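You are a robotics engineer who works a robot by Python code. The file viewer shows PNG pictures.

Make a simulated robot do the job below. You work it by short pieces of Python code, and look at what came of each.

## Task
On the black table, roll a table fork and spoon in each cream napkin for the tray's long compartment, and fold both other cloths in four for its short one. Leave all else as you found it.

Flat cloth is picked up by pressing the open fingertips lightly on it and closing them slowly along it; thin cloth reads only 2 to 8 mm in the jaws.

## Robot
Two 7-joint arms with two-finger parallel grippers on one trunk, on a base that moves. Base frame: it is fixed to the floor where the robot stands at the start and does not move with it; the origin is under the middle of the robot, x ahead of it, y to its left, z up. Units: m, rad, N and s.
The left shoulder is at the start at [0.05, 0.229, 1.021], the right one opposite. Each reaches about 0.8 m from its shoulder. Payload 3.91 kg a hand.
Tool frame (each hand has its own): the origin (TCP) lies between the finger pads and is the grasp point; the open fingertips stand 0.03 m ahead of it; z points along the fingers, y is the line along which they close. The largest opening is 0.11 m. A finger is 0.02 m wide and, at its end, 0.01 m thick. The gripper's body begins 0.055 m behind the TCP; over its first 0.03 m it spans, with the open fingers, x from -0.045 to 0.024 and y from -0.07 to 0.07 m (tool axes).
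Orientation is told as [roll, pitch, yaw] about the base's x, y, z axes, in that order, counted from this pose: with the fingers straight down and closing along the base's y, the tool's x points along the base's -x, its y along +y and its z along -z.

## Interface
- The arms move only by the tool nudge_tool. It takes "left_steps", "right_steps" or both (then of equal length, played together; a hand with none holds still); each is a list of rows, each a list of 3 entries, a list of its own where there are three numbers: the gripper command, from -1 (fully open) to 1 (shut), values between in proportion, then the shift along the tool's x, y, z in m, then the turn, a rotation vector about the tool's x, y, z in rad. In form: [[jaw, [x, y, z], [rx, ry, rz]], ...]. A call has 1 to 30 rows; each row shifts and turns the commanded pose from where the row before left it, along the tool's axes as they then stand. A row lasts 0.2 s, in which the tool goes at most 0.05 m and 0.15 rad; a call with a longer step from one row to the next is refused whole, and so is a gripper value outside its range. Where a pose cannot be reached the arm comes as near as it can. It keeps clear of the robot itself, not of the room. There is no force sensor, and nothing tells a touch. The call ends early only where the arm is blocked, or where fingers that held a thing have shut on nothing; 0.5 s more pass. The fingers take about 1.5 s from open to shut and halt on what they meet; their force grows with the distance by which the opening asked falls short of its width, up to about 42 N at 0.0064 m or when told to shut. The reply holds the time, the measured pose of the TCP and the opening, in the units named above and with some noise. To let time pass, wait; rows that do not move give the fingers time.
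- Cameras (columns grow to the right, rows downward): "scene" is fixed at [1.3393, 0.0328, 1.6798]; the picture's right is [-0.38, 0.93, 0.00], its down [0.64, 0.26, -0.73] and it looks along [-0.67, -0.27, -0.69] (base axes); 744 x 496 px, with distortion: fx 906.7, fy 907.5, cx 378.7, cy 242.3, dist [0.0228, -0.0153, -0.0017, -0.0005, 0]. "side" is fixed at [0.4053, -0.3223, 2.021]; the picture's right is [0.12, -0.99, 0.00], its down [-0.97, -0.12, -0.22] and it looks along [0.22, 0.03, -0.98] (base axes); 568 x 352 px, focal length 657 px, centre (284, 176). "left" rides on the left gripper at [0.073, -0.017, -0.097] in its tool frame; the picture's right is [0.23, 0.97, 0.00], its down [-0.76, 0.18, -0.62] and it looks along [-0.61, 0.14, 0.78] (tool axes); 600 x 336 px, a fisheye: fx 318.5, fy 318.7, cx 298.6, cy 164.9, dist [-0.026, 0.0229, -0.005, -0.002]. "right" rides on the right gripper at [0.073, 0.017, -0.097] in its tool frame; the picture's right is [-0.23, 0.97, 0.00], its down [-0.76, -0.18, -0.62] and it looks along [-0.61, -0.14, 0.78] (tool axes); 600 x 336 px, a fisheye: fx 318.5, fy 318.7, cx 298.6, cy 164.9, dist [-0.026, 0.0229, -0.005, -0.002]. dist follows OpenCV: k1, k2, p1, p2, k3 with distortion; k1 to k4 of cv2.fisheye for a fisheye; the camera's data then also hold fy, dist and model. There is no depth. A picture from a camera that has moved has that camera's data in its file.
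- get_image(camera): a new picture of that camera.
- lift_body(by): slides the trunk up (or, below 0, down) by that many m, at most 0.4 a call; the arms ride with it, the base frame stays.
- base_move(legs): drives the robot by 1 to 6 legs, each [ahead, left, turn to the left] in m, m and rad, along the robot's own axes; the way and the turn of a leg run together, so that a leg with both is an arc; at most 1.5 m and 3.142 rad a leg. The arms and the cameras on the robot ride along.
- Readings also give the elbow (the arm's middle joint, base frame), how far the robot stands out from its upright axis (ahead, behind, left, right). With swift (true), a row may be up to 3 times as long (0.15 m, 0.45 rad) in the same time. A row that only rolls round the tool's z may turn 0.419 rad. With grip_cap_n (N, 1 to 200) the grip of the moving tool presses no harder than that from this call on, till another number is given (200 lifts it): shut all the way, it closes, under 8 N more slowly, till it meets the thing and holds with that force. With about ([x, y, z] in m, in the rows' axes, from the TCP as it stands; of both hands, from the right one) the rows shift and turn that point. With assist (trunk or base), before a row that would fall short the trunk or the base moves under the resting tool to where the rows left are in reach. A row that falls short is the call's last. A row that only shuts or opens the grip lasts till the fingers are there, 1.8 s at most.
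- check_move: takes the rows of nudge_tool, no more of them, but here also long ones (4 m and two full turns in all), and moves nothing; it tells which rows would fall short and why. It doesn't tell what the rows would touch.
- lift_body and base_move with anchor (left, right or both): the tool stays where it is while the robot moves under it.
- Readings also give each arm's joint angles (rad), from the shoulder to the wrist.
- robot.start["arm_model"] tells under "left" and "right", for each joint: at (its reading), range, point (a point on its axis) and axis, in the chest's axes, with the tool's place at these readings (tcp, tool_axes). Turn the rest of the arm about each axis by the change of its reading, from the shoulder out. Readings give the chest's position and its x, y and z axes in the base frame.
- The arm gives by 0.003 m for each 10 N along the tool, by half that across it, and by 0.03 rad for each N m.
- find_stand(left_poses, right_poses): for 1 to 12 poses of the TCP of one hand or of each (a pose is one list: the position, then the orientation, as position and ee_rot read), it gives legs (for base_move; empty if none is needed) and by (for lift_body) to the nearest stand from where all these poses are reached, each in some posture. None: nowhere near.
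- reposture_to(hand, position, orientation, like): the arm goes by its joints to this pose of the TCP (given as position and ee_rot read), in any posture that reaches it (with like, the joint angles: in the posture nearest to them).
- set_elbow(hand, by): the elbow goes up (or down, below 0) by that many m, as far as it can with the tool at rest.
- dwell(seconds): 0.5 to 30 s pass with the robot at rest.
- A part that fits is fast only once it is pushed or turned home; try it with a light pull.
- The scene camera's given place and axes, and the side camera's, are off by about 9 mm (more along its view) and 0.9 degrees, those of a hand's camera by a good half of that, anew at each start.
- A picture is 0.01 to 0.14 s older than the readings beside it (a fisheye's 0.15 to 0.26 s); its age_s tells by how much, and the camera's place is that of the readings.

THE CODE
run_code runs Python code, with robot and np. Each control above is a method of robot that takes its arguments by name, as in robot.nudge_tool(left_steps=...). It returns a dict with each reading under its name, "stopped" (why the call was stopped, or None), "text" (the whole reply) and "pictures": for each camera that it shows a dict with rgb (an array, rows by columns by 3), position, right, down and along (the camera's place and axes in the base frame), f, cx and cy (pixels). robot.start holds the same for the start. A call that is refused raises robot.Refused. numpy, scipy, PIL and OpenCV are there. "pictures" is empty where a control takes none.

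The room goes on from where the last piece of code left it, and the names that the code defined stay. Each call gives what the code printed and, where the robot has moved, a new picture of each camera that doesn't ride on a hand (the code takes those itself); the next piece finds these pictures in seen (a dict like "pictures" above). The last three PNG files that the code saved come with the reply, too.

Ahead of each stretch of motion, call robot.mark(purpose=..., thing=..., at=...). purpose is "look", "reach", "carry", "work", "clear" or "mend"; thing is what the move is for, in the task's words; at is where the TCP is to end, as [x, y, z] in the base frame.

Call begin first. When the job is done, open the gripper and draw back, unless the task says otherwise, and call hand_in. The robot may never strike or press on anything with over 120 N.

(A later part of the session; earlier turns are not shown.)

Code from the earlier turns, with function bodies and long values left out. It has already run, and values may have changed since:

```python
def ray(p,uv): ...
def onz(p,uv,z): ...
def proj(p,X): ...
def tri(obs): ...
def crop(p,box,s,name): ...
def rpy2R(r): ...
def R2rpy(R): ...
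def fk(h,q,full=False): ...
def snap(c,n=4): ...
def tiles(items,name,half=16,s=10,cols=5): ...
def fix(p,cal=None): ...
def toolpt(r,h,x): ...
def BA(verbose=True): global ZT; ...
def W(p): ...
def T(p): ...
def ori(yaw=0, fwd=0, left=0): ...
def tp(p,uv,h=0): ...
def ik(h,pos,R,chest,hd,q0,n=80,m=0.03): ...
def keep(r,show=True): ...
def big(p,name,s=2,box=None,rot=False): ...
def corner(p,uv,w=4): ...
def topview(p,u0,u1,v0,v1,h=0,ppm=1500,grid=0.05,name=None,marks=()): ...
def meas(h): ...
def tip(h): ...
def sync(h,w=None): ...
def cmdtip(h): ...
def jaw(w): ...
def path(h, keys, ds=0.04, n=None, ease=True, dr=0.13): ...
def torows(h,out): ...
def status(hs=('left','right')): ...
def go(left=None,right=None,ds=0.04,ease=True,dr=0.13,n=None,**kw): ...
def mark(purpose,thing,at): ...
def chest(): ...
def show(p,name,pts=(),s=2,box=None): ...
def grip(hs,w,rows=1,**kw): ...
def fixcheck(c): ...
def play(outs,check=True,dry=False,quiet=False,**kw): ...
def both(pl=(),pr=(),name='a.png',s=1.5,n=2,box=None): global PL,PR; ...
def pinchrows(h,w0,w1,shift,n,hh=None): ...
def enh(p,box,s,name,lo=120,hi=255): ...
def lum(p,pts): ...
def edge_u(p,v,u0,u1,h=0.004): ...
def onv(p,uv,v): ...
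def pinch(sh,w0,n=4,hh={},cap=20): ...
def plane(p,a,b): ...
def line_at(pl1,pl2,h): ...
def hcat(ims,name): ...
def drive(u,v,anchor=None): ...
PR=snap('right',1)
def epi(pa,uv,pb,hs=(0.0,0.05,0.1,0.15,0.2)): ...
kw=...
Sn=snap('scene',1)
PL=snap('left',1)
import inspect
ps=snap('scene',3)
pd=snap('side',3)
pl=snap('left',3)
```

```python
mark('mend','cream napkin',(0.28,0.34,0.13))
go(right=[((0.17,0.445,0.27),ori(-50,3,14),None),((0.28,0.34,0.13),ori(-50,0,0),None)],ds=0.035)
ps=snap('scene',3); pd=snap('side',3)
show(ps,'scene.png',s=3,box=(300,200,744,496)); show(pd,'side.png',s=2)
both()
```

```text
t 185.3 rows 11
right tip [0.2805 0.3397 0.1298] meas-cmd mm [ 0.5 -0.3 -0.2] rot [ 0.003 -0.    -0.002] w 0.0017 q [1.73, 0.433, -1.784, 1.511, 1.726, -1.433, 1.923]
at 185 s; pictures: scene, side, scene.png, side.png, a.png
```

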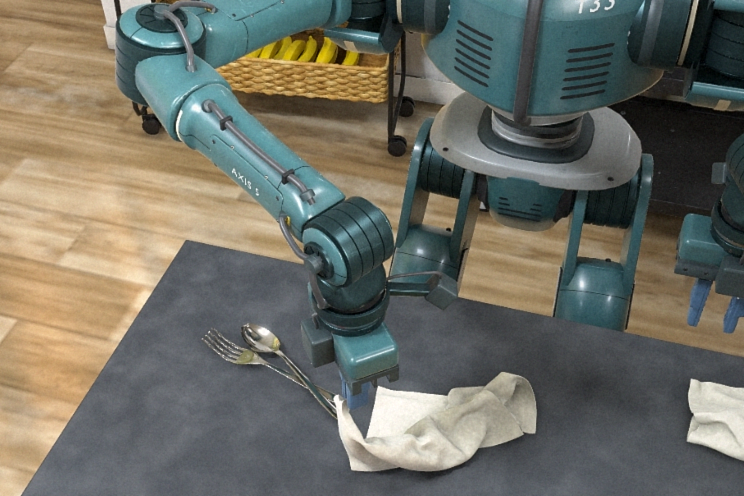

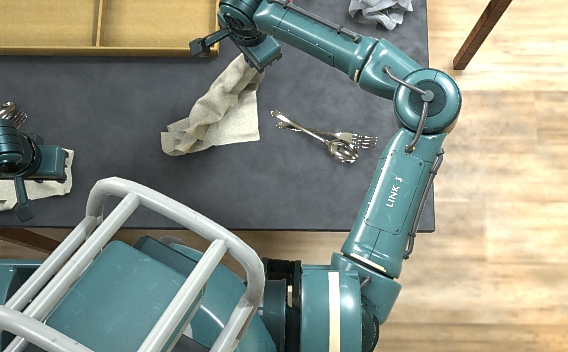

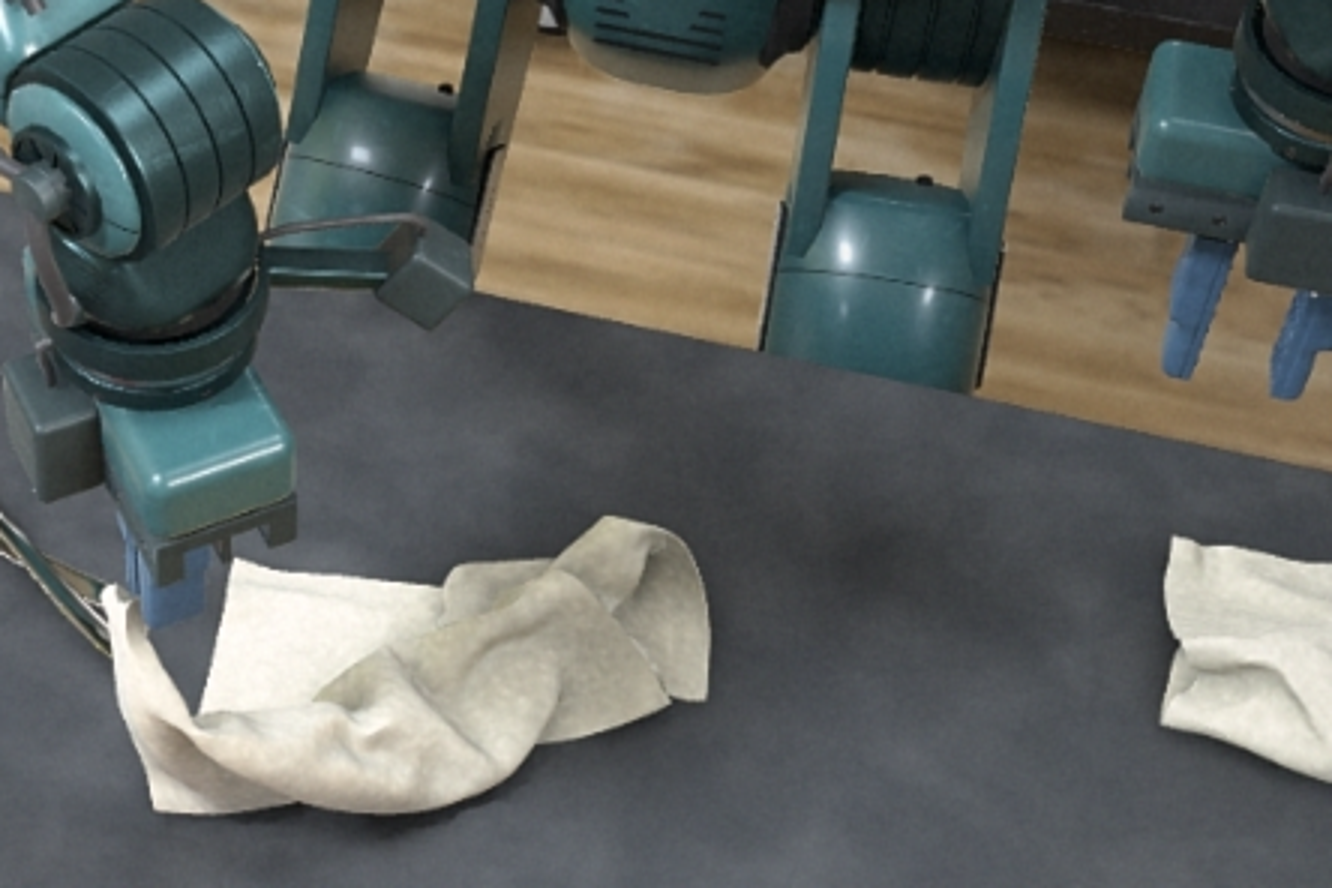

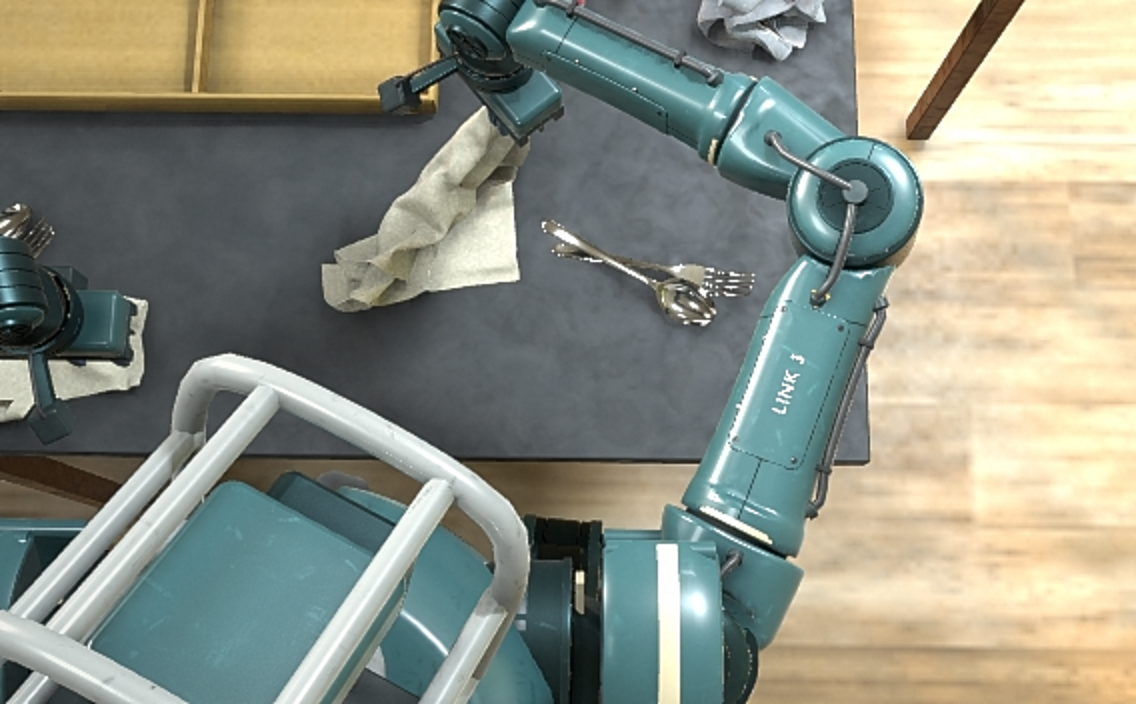

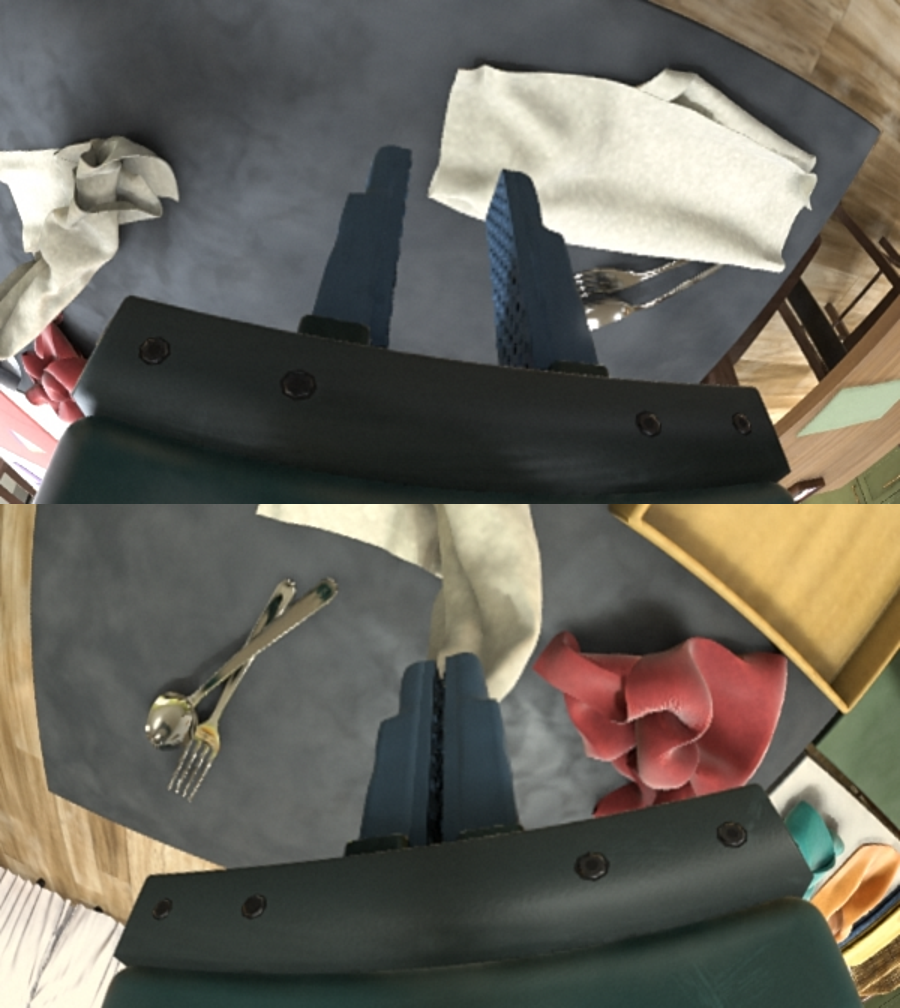

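```python
c1=corner(pd,(519/2,281/2),3); c2=corner(ps,(300+233/3,200+558/3),3); c3=corner(PR,(257/1.5,(516-504)/1.5),3)
print(c1,c2,c3)
for p,c in ((pd,c1),(ps,c2),(PR,c3)): print(tp(p,c,0.002))
print(T(tri([(fix(pd),c1),(fix(ps),c2)])))
a=topview(pd,0.0,0.36,0.05,0.6,h=0.002,ppm=2000,grid=0.05,name='a.png')
b=topview(ps,0.0,0.36,0.05,0.6,h=0.002,ppm=2000,grid=0.05,name='b.png')
```

```text
(259.32611083984375, 139.11537170410156) (377.638427734375, 385.3540344238281) (170.24583435058594, 6.15281343460083)
[[0.1722 0.3299 0.002 ]]
[[0.1684 0.3287 0.002 ]]
[[0.1678 0.327  0.002 ]]
Traceback (most recent call last):
  File "code80", line 4, in <module>
    print(T(tri([(fix(pd),c1),(fix(ps),c2)])))
          ~^^^^^^^^^^^^^^^^^^^^^^^^^^^^^^^^^^
  File "code8", line 4, in T
    def T(p): return (np.array(p,float)-O-np.array([0,0,ZT]))@RT
                      ~~~~~~~~^^^^^^^^^
ValueError: setting an array element with a sequence. The requested array has an inhomogeneous shape after 1 dimensions. The detected shape was (2,) + inhomogeneous part.
at 185 s; pictures: none, as the robot has not moved
```

```python
def tri2(*pairs):
    r=tri([(fix(p),px) for p,px in pairs])
    return T(r[0]).round(4), r[1]
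print(tri2((pd,c1),(ps,c2)))
print(tri2((PR,c3),(ps,c2)))
a=topview(pd,0.05,0.36,0.05,0.6,h=0.002,ppm=2000,grid=0.05,name='a.png')
b=topview(ps,0.05,0.36,0.05,0.6,h=0.002,ppm=2000,grid=0.05,name='b.png')
```

```text
(array([0.1711, 0.3296, 0.0058]), [0.0001, 0.0001])
(array([0.1681, 0.3279, 0.0021]), [0.0009, 0.0009])
at 185 s; pictures: a.png, b.png
```

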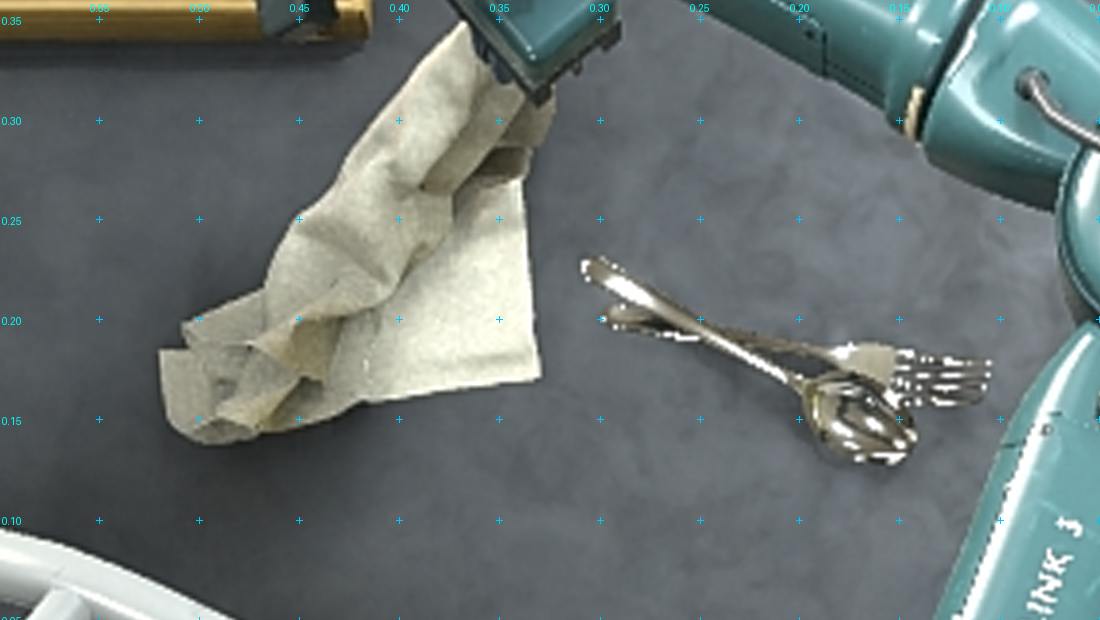

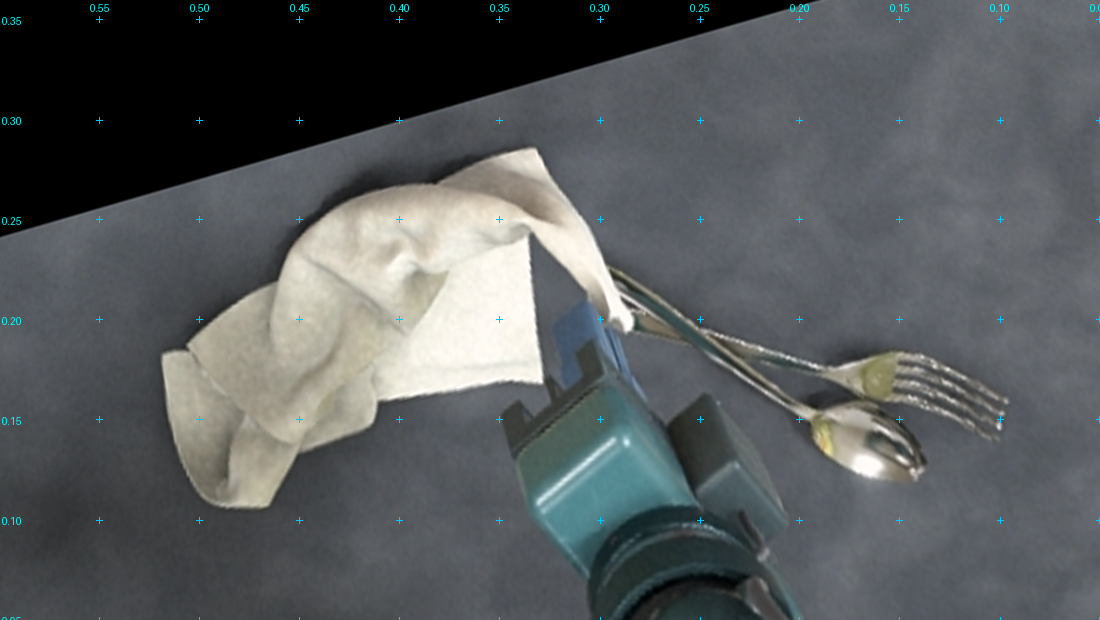

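```python
import dis
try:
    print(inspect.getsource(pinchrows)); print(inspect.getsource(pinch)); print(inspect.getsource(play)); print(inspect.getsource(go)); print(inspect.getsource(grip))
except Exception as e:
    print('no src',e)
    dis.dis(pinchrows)
```

```text
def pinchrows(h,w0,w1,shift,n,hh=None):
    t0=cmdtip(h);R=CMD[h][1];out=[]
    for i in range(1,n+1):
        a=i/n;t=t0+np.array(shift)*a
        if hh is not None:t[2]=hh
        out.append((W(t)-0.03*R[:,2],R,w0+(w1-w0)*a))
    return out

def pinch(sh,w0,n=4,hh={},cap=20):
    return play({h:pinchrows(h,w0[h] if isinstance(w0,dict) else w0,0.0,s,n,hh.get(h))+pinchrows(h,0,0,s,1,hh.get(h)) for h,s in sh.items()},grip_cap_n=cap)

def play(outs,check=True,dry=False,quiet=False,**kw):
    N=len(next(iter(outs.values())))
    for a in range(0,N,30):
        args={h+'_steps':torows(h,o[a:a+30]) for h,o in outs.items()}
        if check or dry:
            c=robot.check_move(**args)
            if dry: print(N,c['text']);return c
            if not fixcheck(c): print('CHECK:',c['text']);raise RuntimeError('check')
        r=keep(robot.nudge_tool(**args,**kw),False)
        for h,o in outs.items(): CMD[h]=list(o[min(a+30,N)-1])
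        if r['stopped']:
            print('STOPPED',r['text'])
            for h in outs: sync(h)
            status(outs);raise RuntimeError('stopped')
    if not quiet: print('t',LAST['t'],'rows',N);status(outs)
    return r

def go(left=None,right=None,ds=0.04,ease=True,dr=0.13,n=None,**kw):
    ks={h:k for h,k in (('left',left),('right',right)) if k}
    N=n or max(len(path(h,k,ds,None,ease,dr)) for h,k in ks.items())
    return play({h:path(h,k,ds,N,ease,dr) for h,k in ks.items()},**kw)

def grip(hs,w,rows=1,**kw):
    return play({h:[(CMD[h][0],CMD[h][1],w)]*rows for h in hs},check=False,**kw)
at 185 s; pictures: none, as the robot has not moved
```

```python
ang=np.radians(4.6); e=np.array([np.cos(ang),np.sin(ang)]); nrm=np.array([-np.sin(ang),np.cos(ang)])
C=np.array([0.169,0.329])
P=C+0.017*e-0.002*nrm
L=[((0.12,0.52,0.115),ori(45),0.026),((0.17,0.36,0.07),ori(88),0.026),((P[0],P[1],0.03),ori(94.6),0.026)]
Rr=[((0.335,0.335,0.125),ori(-50,0,0),None)]
go(left=L,right=Rr,dry=True)
```

```text
15 every row is in reach
at 185 s; pictures: scene, side
```

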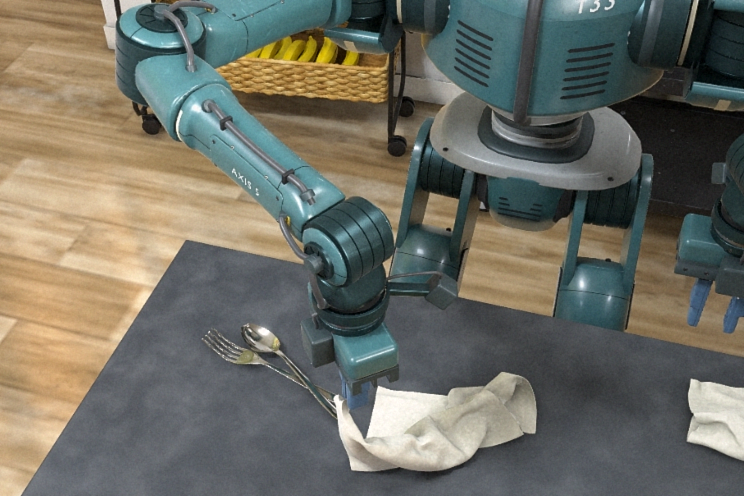

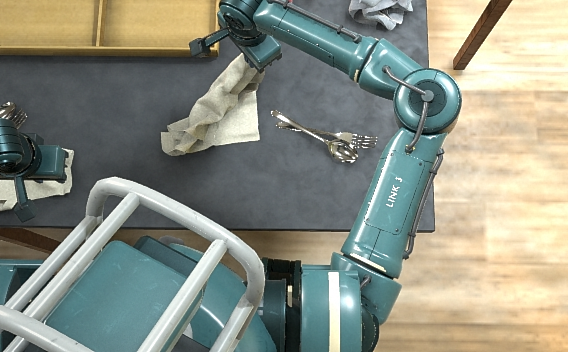

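```python
mark('reach','cream napkin',(P[0],P[1],0.003))
go(left=L,right=Rr)
both()
ps=snap('scene',2); show(ps,'scene.png',s=3,box=(300,200,744,496))
```

```text
t 189.1 rows 15
left tip [0.1864 0.3279 0.0299] meas-cmd mm [ 0.3 -0.4 -0.1] rot [-0.003  0.002  0.005] w 0.0264 q [1.866, -0.258, -2.251, 1.374, 2.101, -0.934, 3.009]
right tip [0.335  0.3347 0.124 ] meas-cmd mm [-0.  -0.3 -1. ] rot [ 0.004 -0.002  0.   ] w 0.0017 q [1.693, 0.335, -1.784, 1.227, 1.738, -1.445, 1.738]
at 189 s; pictures: scene, side, a.png, scene.png
```

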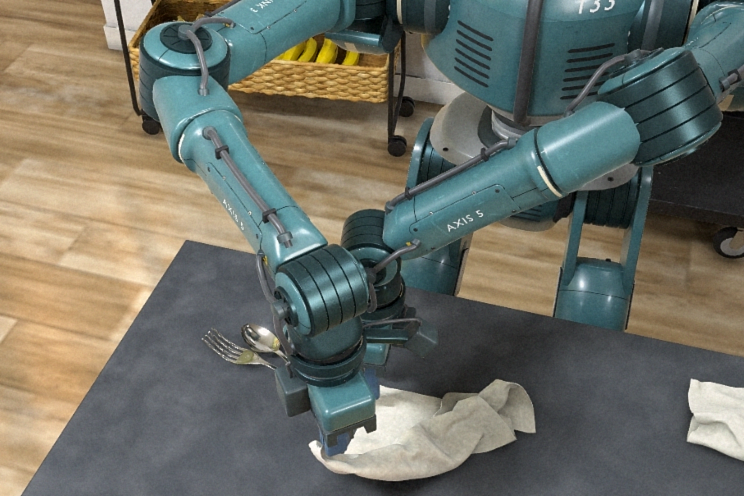

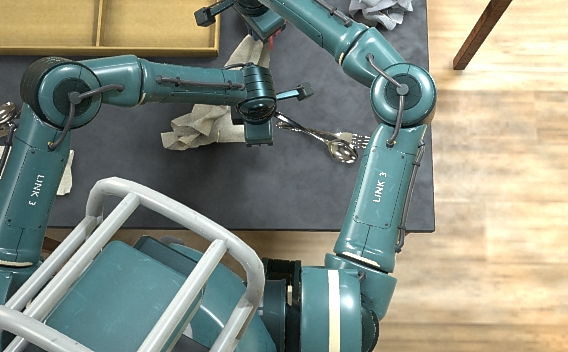

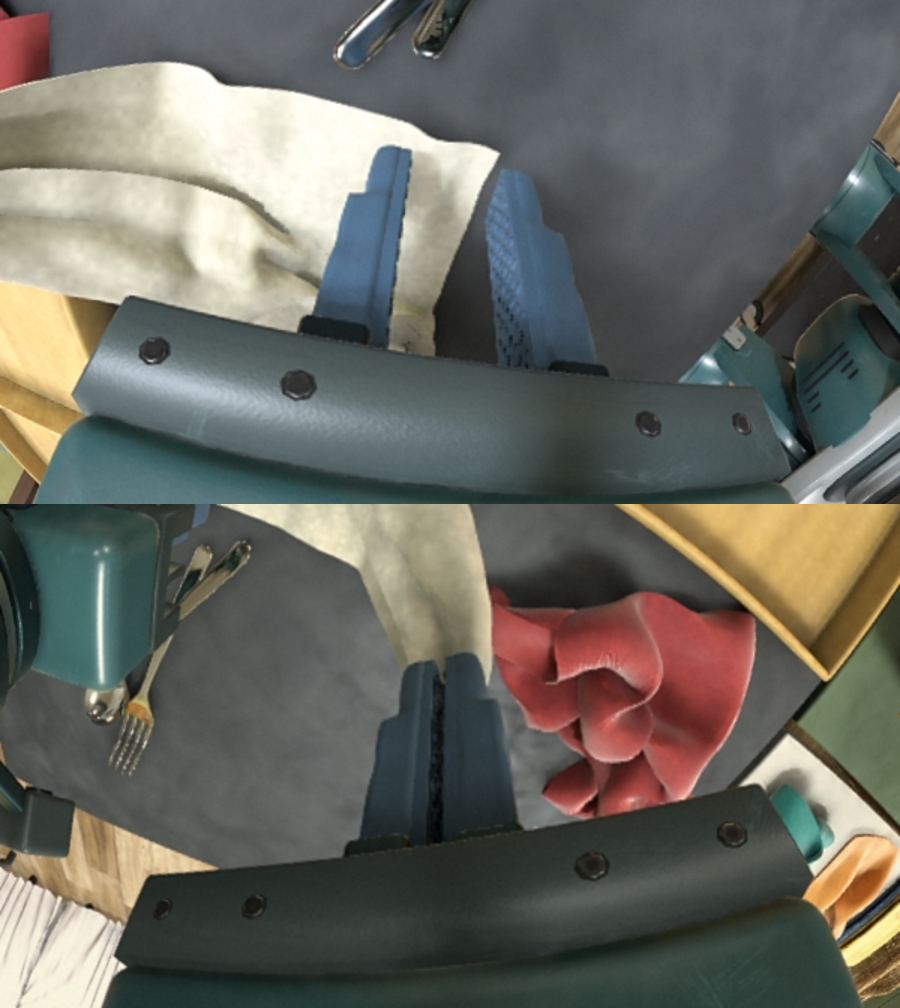

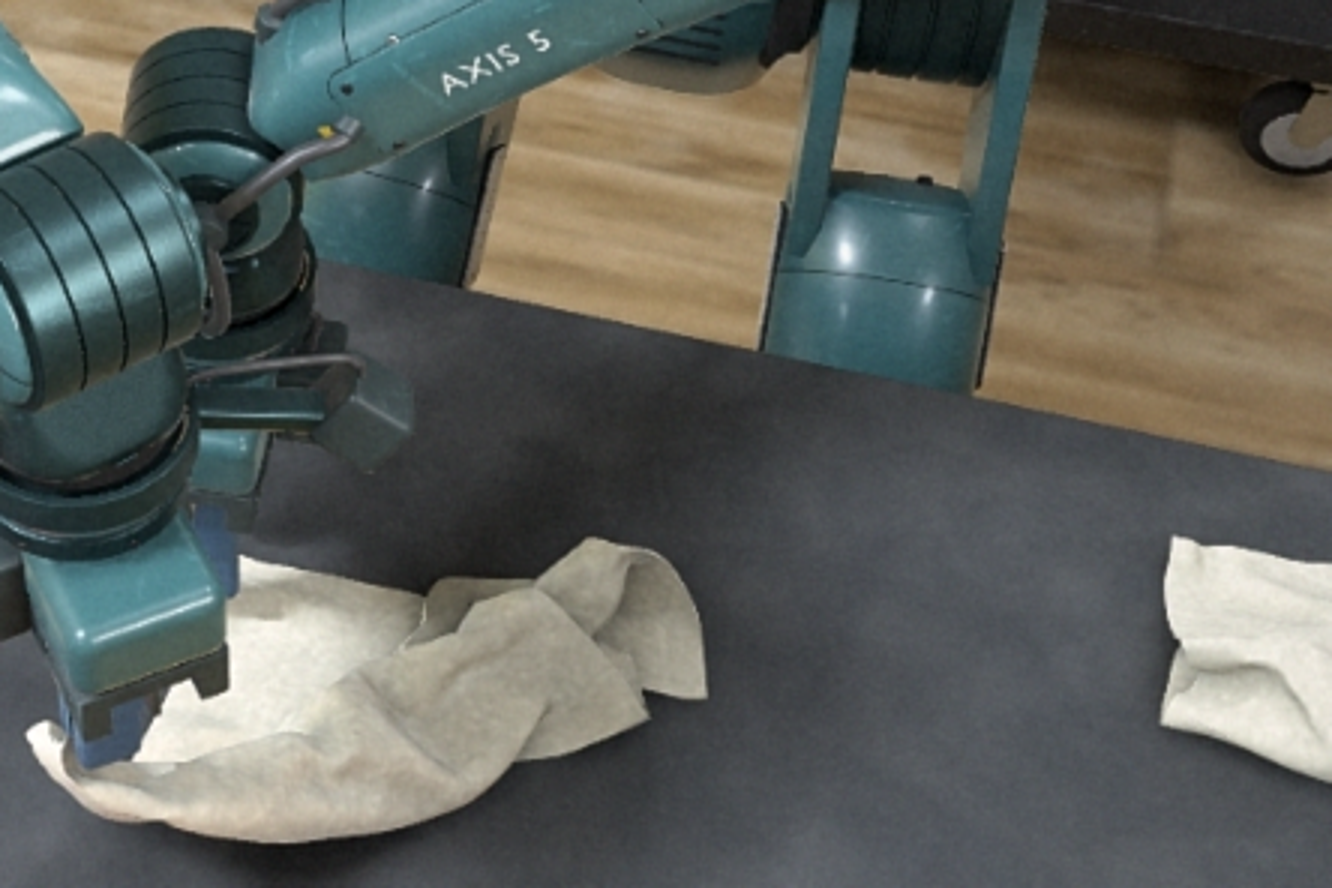

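```python
c=corner(PL,(499/1.5,152/1.5),3)
for h in (0.002,0.006,0.01): print(h,tp(PL,c,h),tp(PL,(440/1.5,140/1.5),h),tp(PL,(405/1.5,122/1.5),h),tp(PL,(220/1.5,83/1.5),h),tp(PL,(440/1.5,300/1.5),h))
print(tri2((PL,c),(ps,(300+243/3,200+556/3))))
print(robot.start['arm_model']['left']['joints'][6] if 'joints' in robot.start['arm_model']['left'] else robot.start['arm_model']['left'].keys())
a=topview(PL,0.12,0.30,0.26,0.44,h=0.002,ppm=4000,grid=0.02,name='a.png')
```

```text
0.002 [[0.1683 0.3241 0.002 ]] [[0.1901 0.326  0.002 ]] [[0.204 0.323 0.002]] [[0.2736 0.325  0.002 ]] [[0.1665 0.4013 0.002 ]]
0.006 [[0.1694 0.3224 0.006 ]] [[0.1907 0.3242 0.006 ]] [[0.2041 0.3212 0.006 ]] [[0.272  0.3232 0.006 ]] [[0.1677 0.3976 0.006 ]]
0.01 [[0.1704 0.3206 0.01  ]] [[0.1912 0.3224 0.01  ]] [[0.2043 0.3195 0.01  ]] [[0.2704 0.3214 0.01  ]] [[0.1688 0.3938 0.01  ]]
(array([ 0.1637,  0.3296, -0.0066]), [0.0025, 0.0025])
dict_keys(['at', 'range', 'point', 'axis', 'slides', 'tcp', 'tool_axes'])
at 189 s; pictures: a.png
```

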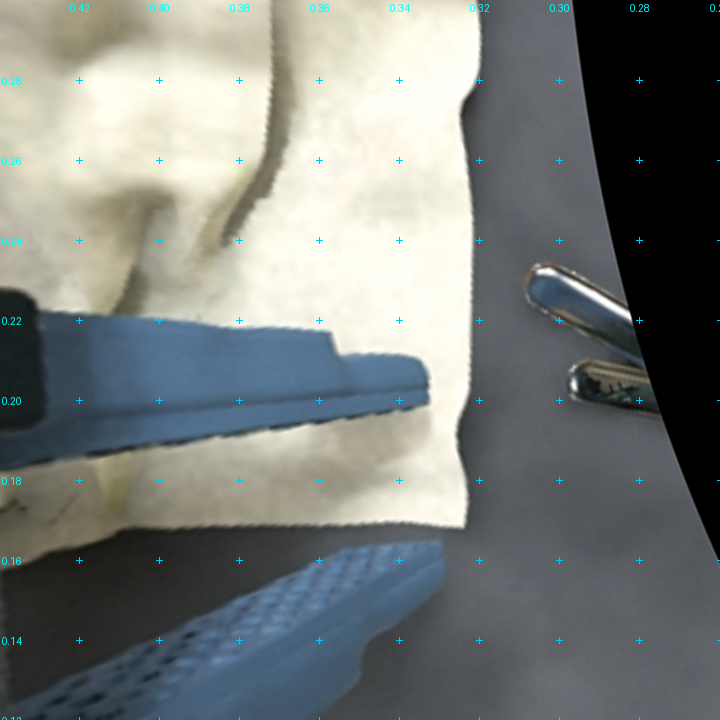

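```python
go(left=[((0.1865,0.3230,0.003),ori(90),0.026)],ds=0.015)
pinch({'left':(0.010,0,0)},0.026)
both()
```

```text
t 190.4 rows 3
left tip [0.1873 0.323  0.0048] meas-cmd mm [0.8 0.  1.8] rot [0.    0.    0.005] w 0.0251 q [1.747, -0.251, -2.211, 1.316, 1.97, -0.977, 2.964]
t 192.3 rows 5
left tip [0.1965 0.3223 0.0047] meas-cmd mm [ 0.  -0.7  1.7] rot [-0.004 -0.005  0.004] w 0.0017 q [1.723, -0.241, -2.187, 1.281, 1.944, -1.004, 2.944]
at 192 s; pictures: scene, side, a.png
```

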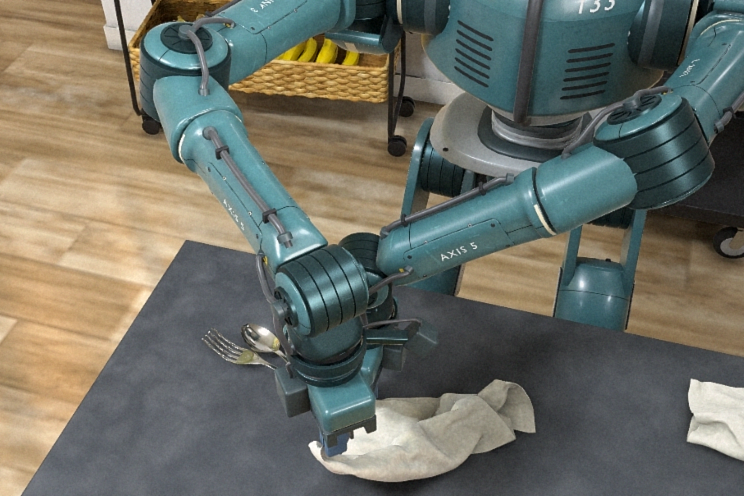

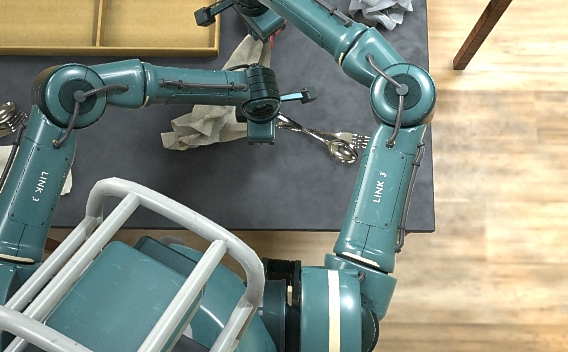

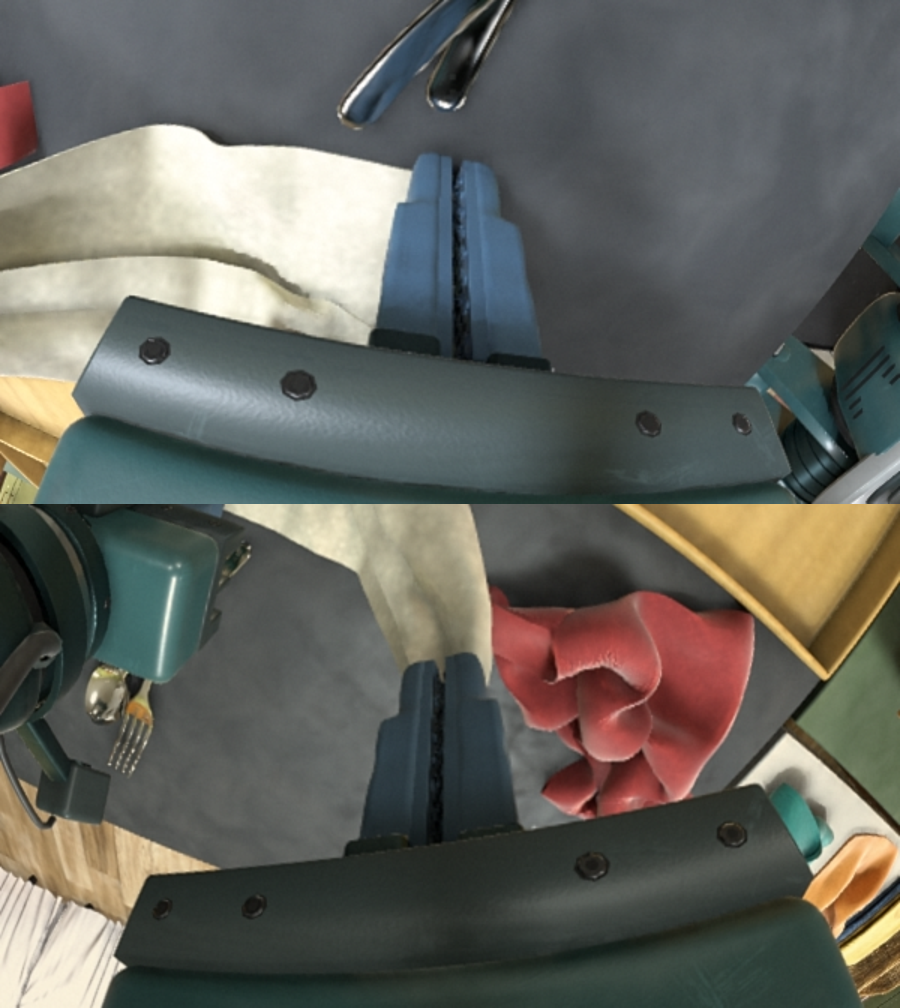

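```python
def pair(c,ang,d):
    a=np.radians(ang); e=np.array([np.cos(a),np.sin(a),0])*d/2
    c=np.array(c,float); return tuple(c+e),tuple(c-e)
L=[];Rr=[]
spec=[((0.25,0.35,0.17),170,0.19,-45,0.03),((0.19,0.43,0.27),135,0.20,-25,0.0),((0.09,0.52,0.31),90,0.205,0,0.0)]
for c,a,d,yr,dh in spec:
    l,r=pair(c,a,d); l=(l[0],l[1],l[2]-dh); r=(r[0],r[1],r[2]+dh)
    L.append((l,ori(a-90),None)); Rr.append((r,ori(yr),None))
print(L[-1][0],Rr[-1][0])
go(left=L,right=Rr,ds=0.035,dry=True)
```

```text
(np.float64(0.09), np.float64(0.6225), np.float64(0.31)) (np.float64(0.09), np.float64(0.41750000000000004), np.float64(0.31))
17 every row is in reach
at 192 s; pictures: scene, side
```

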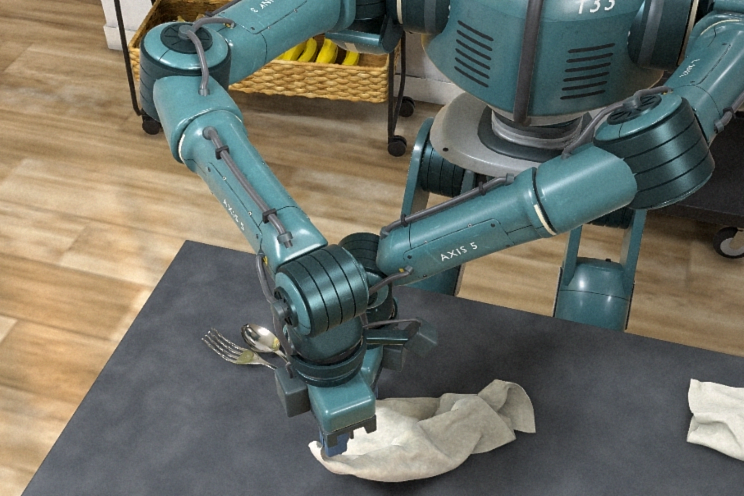

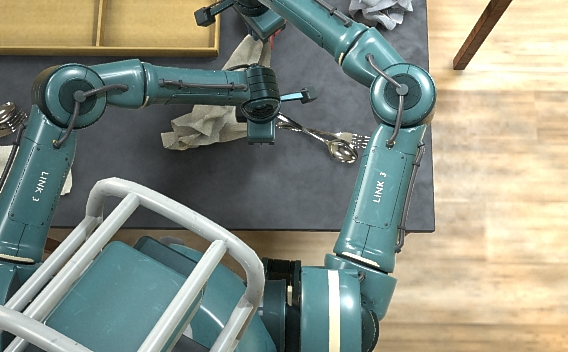

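```python
mark('carry','cream napkin',(0.09,0.6225,0.31))
go(left=L,right=Rr,ds=0.035)
both()
ps=snap('scene',2); show(ps,'scene.png',s=3,box=(350,80,744,496))
```

```text
t 196.3 rows 17
left tip [0.0891 0.623  0.3099] meas-cmd mm [-0.9  0.5 -0.1] rot [-0.003 -0.003  0.003] w 0.0017 q [2.218, 0.941, -1.602, 2.176, 2.166, -1.745, 1.292]
right tip [0.0904 0.4177 0.3095] meas-cmd mm [ 0.4  0.2 -0.5] rot [0.    0.    0.002] w 0.0017 q [2.046, 0.335, -1.428, 1.915, 2.098, -1.684, 1.639]
at 198 s; pictures: scene, side, a.png, scene.png
```

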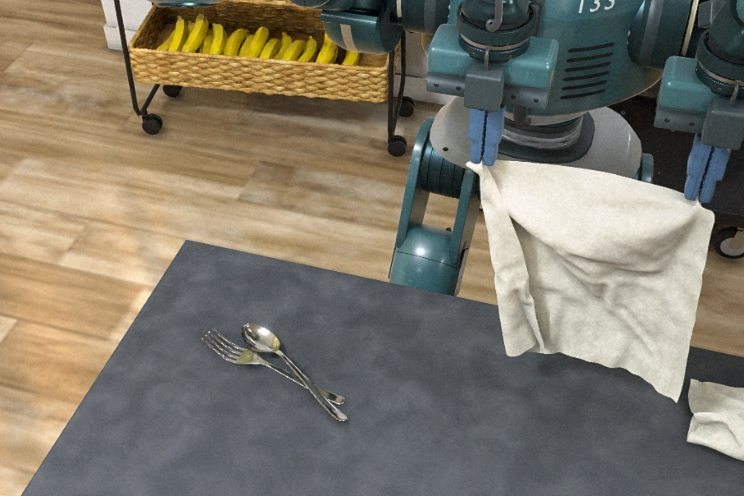

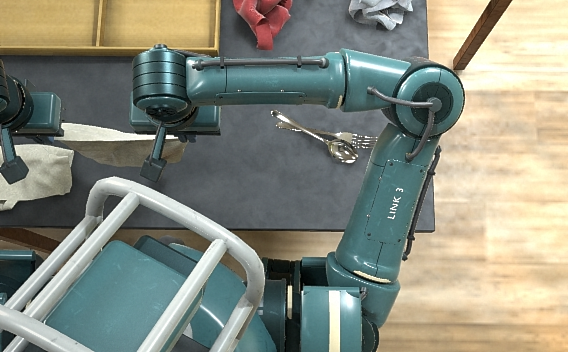

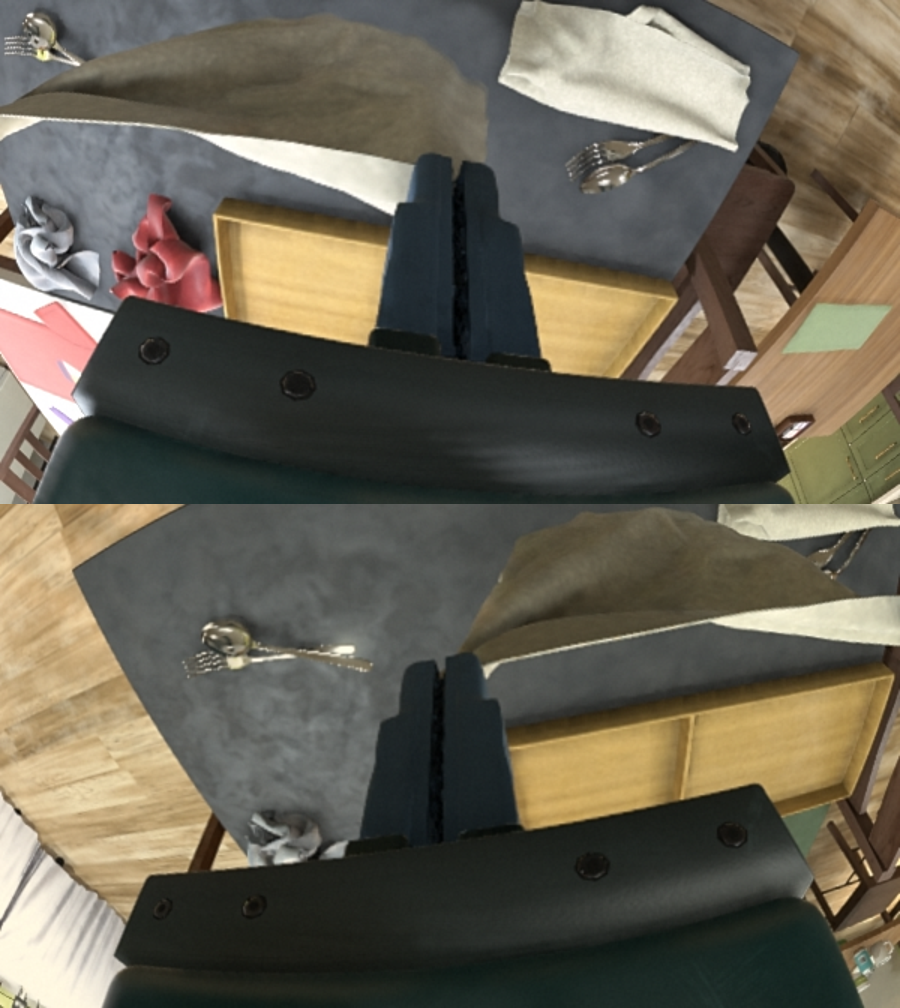

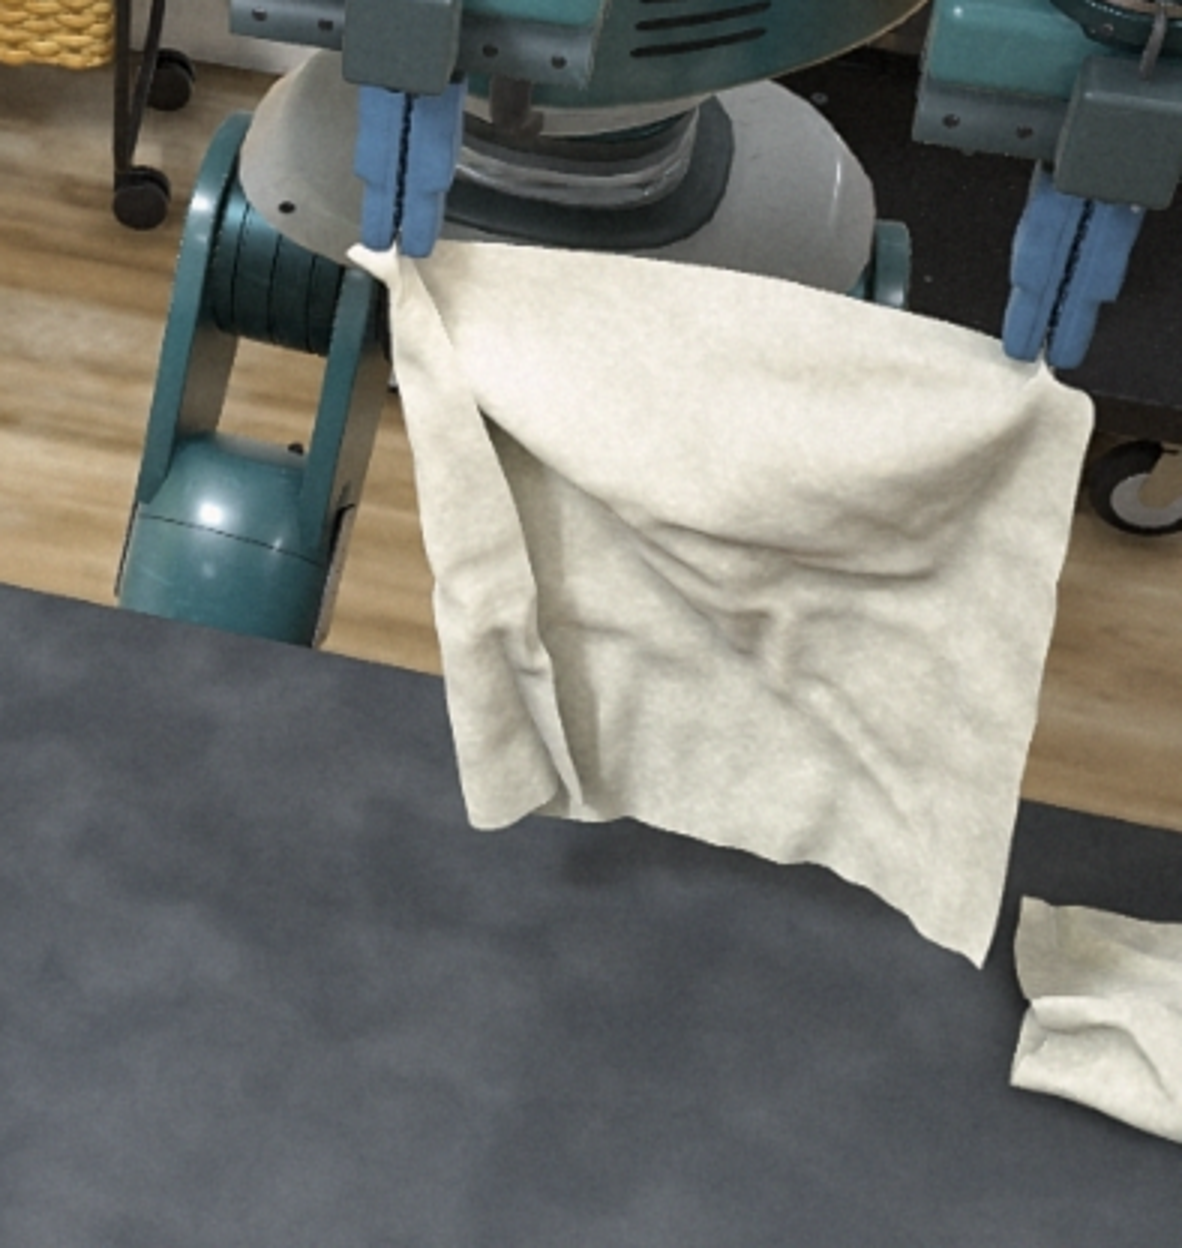

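```python
ps=snap('scene',6); pd=snap('side',6)
show(ps,'scene.png',s=6,box=(450,130,620,380))
show(pd,'side.png',s=6,box=(0,90,220,210))
PR=snap('right',4); show(PR,'a.png',s=4,box=(270,0,600,160))
```

```text
at 198 s; pictures: scene.png, side.png, a.png
```

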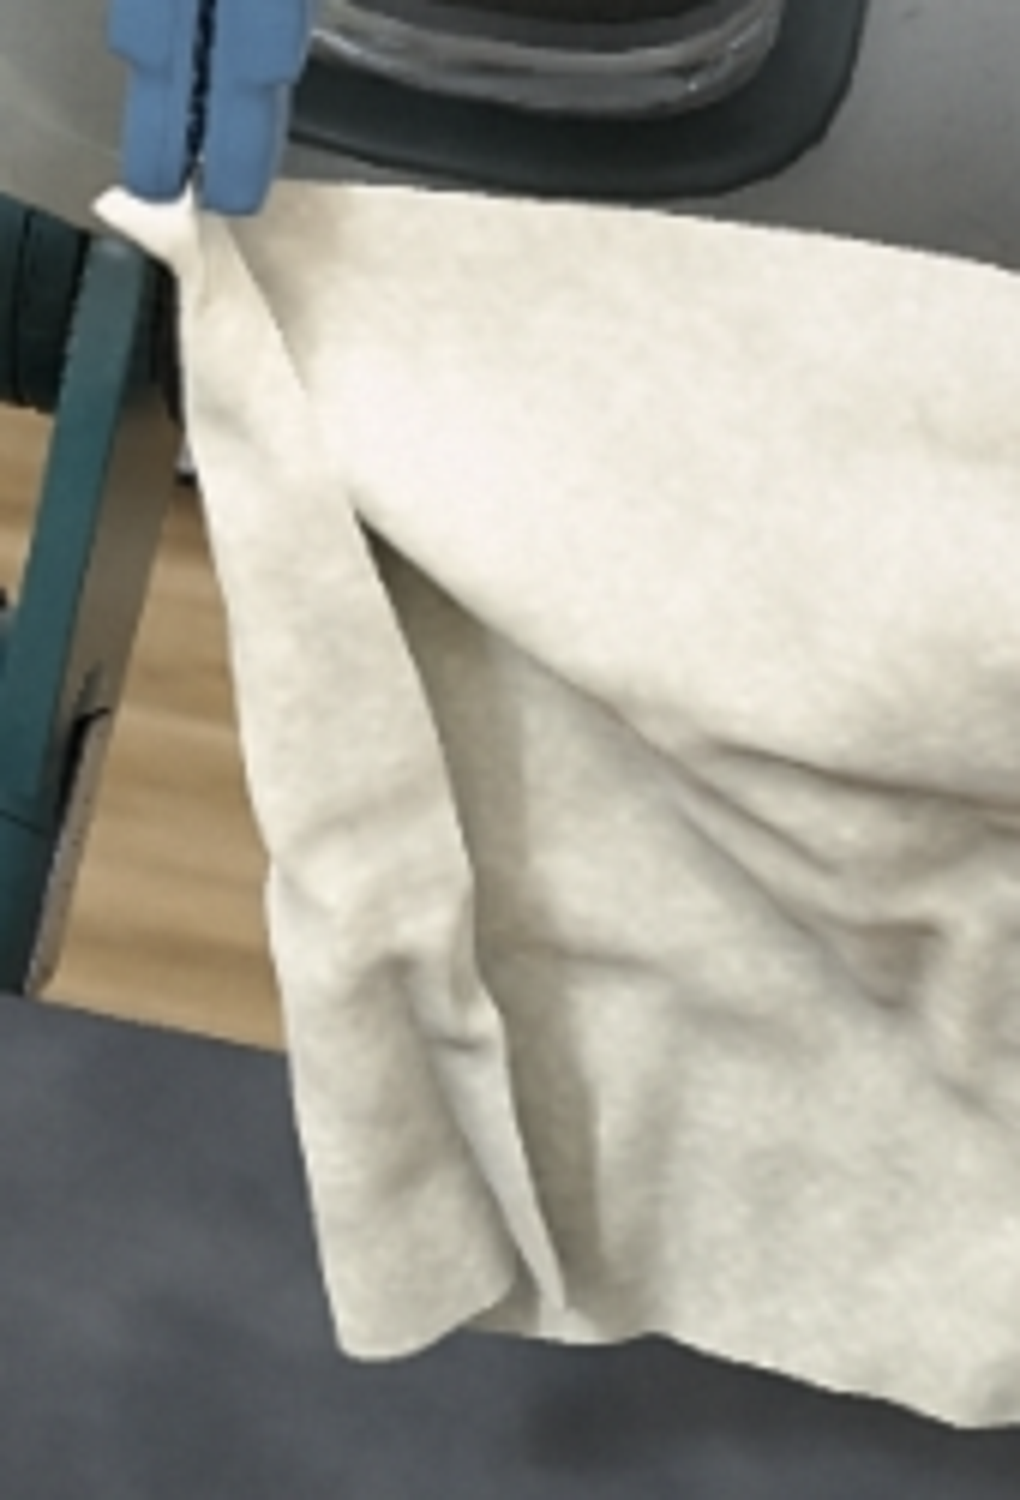

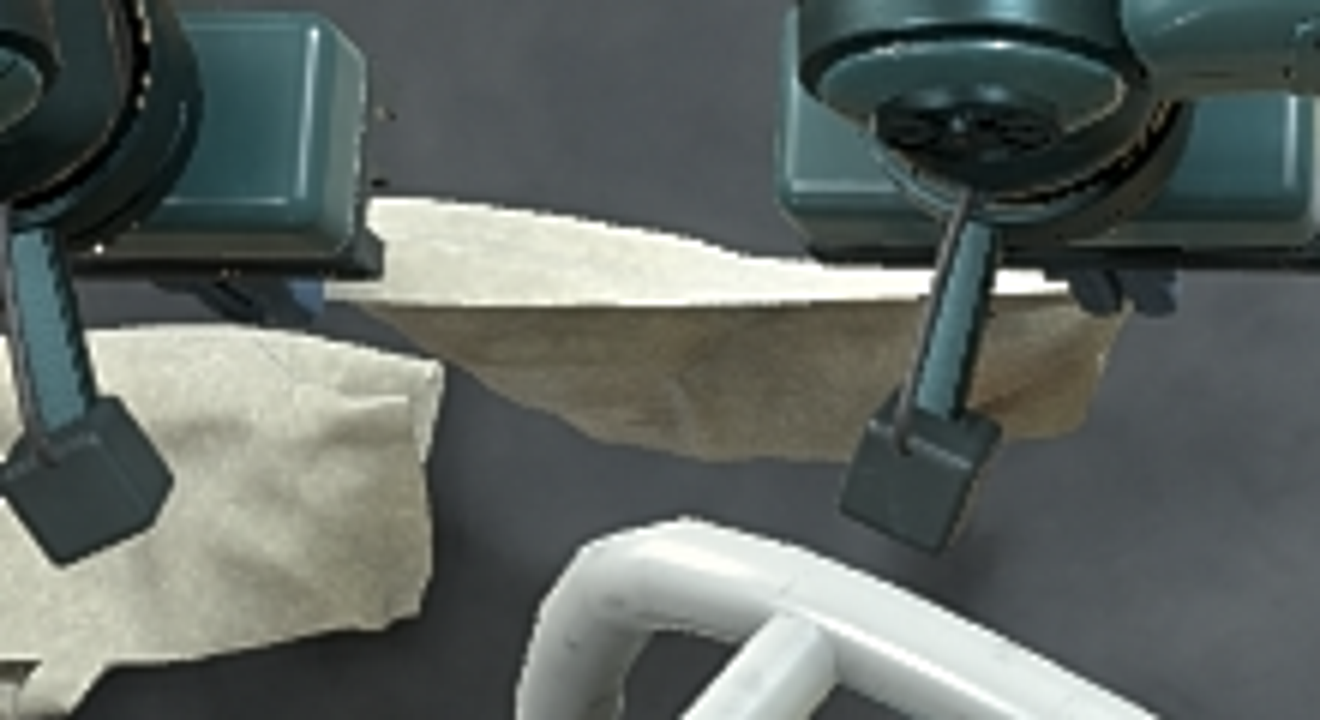

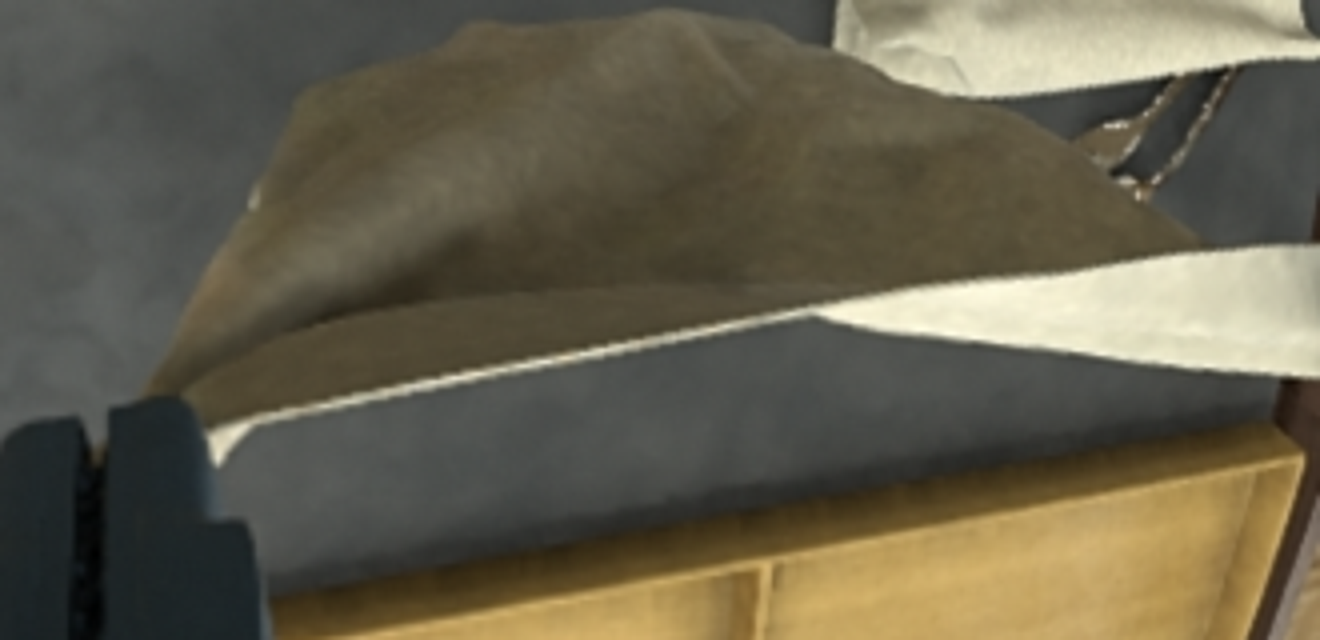

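```python
print(robot.start['arm_model']['right']['range'])
L=[((0.295,0.628,0.305),ori(0,12),None)]
Rr=[((0.295,0.408,0.305),ori(-80,12),None)]
go(left=L,right=Rr,ds=0.03,dry=True)
```

```text
[[-1.15192, 2.96706], [-0.40143, 2.56563], [-2.56563, 2.56563], [0.03491, 2.51327], [-2.86234, 2.86234], [-2.00713, 2.00713], [-3.00197, 3.00197]]
12 every row is in reach
at 198 s; pictures: scene, side
```

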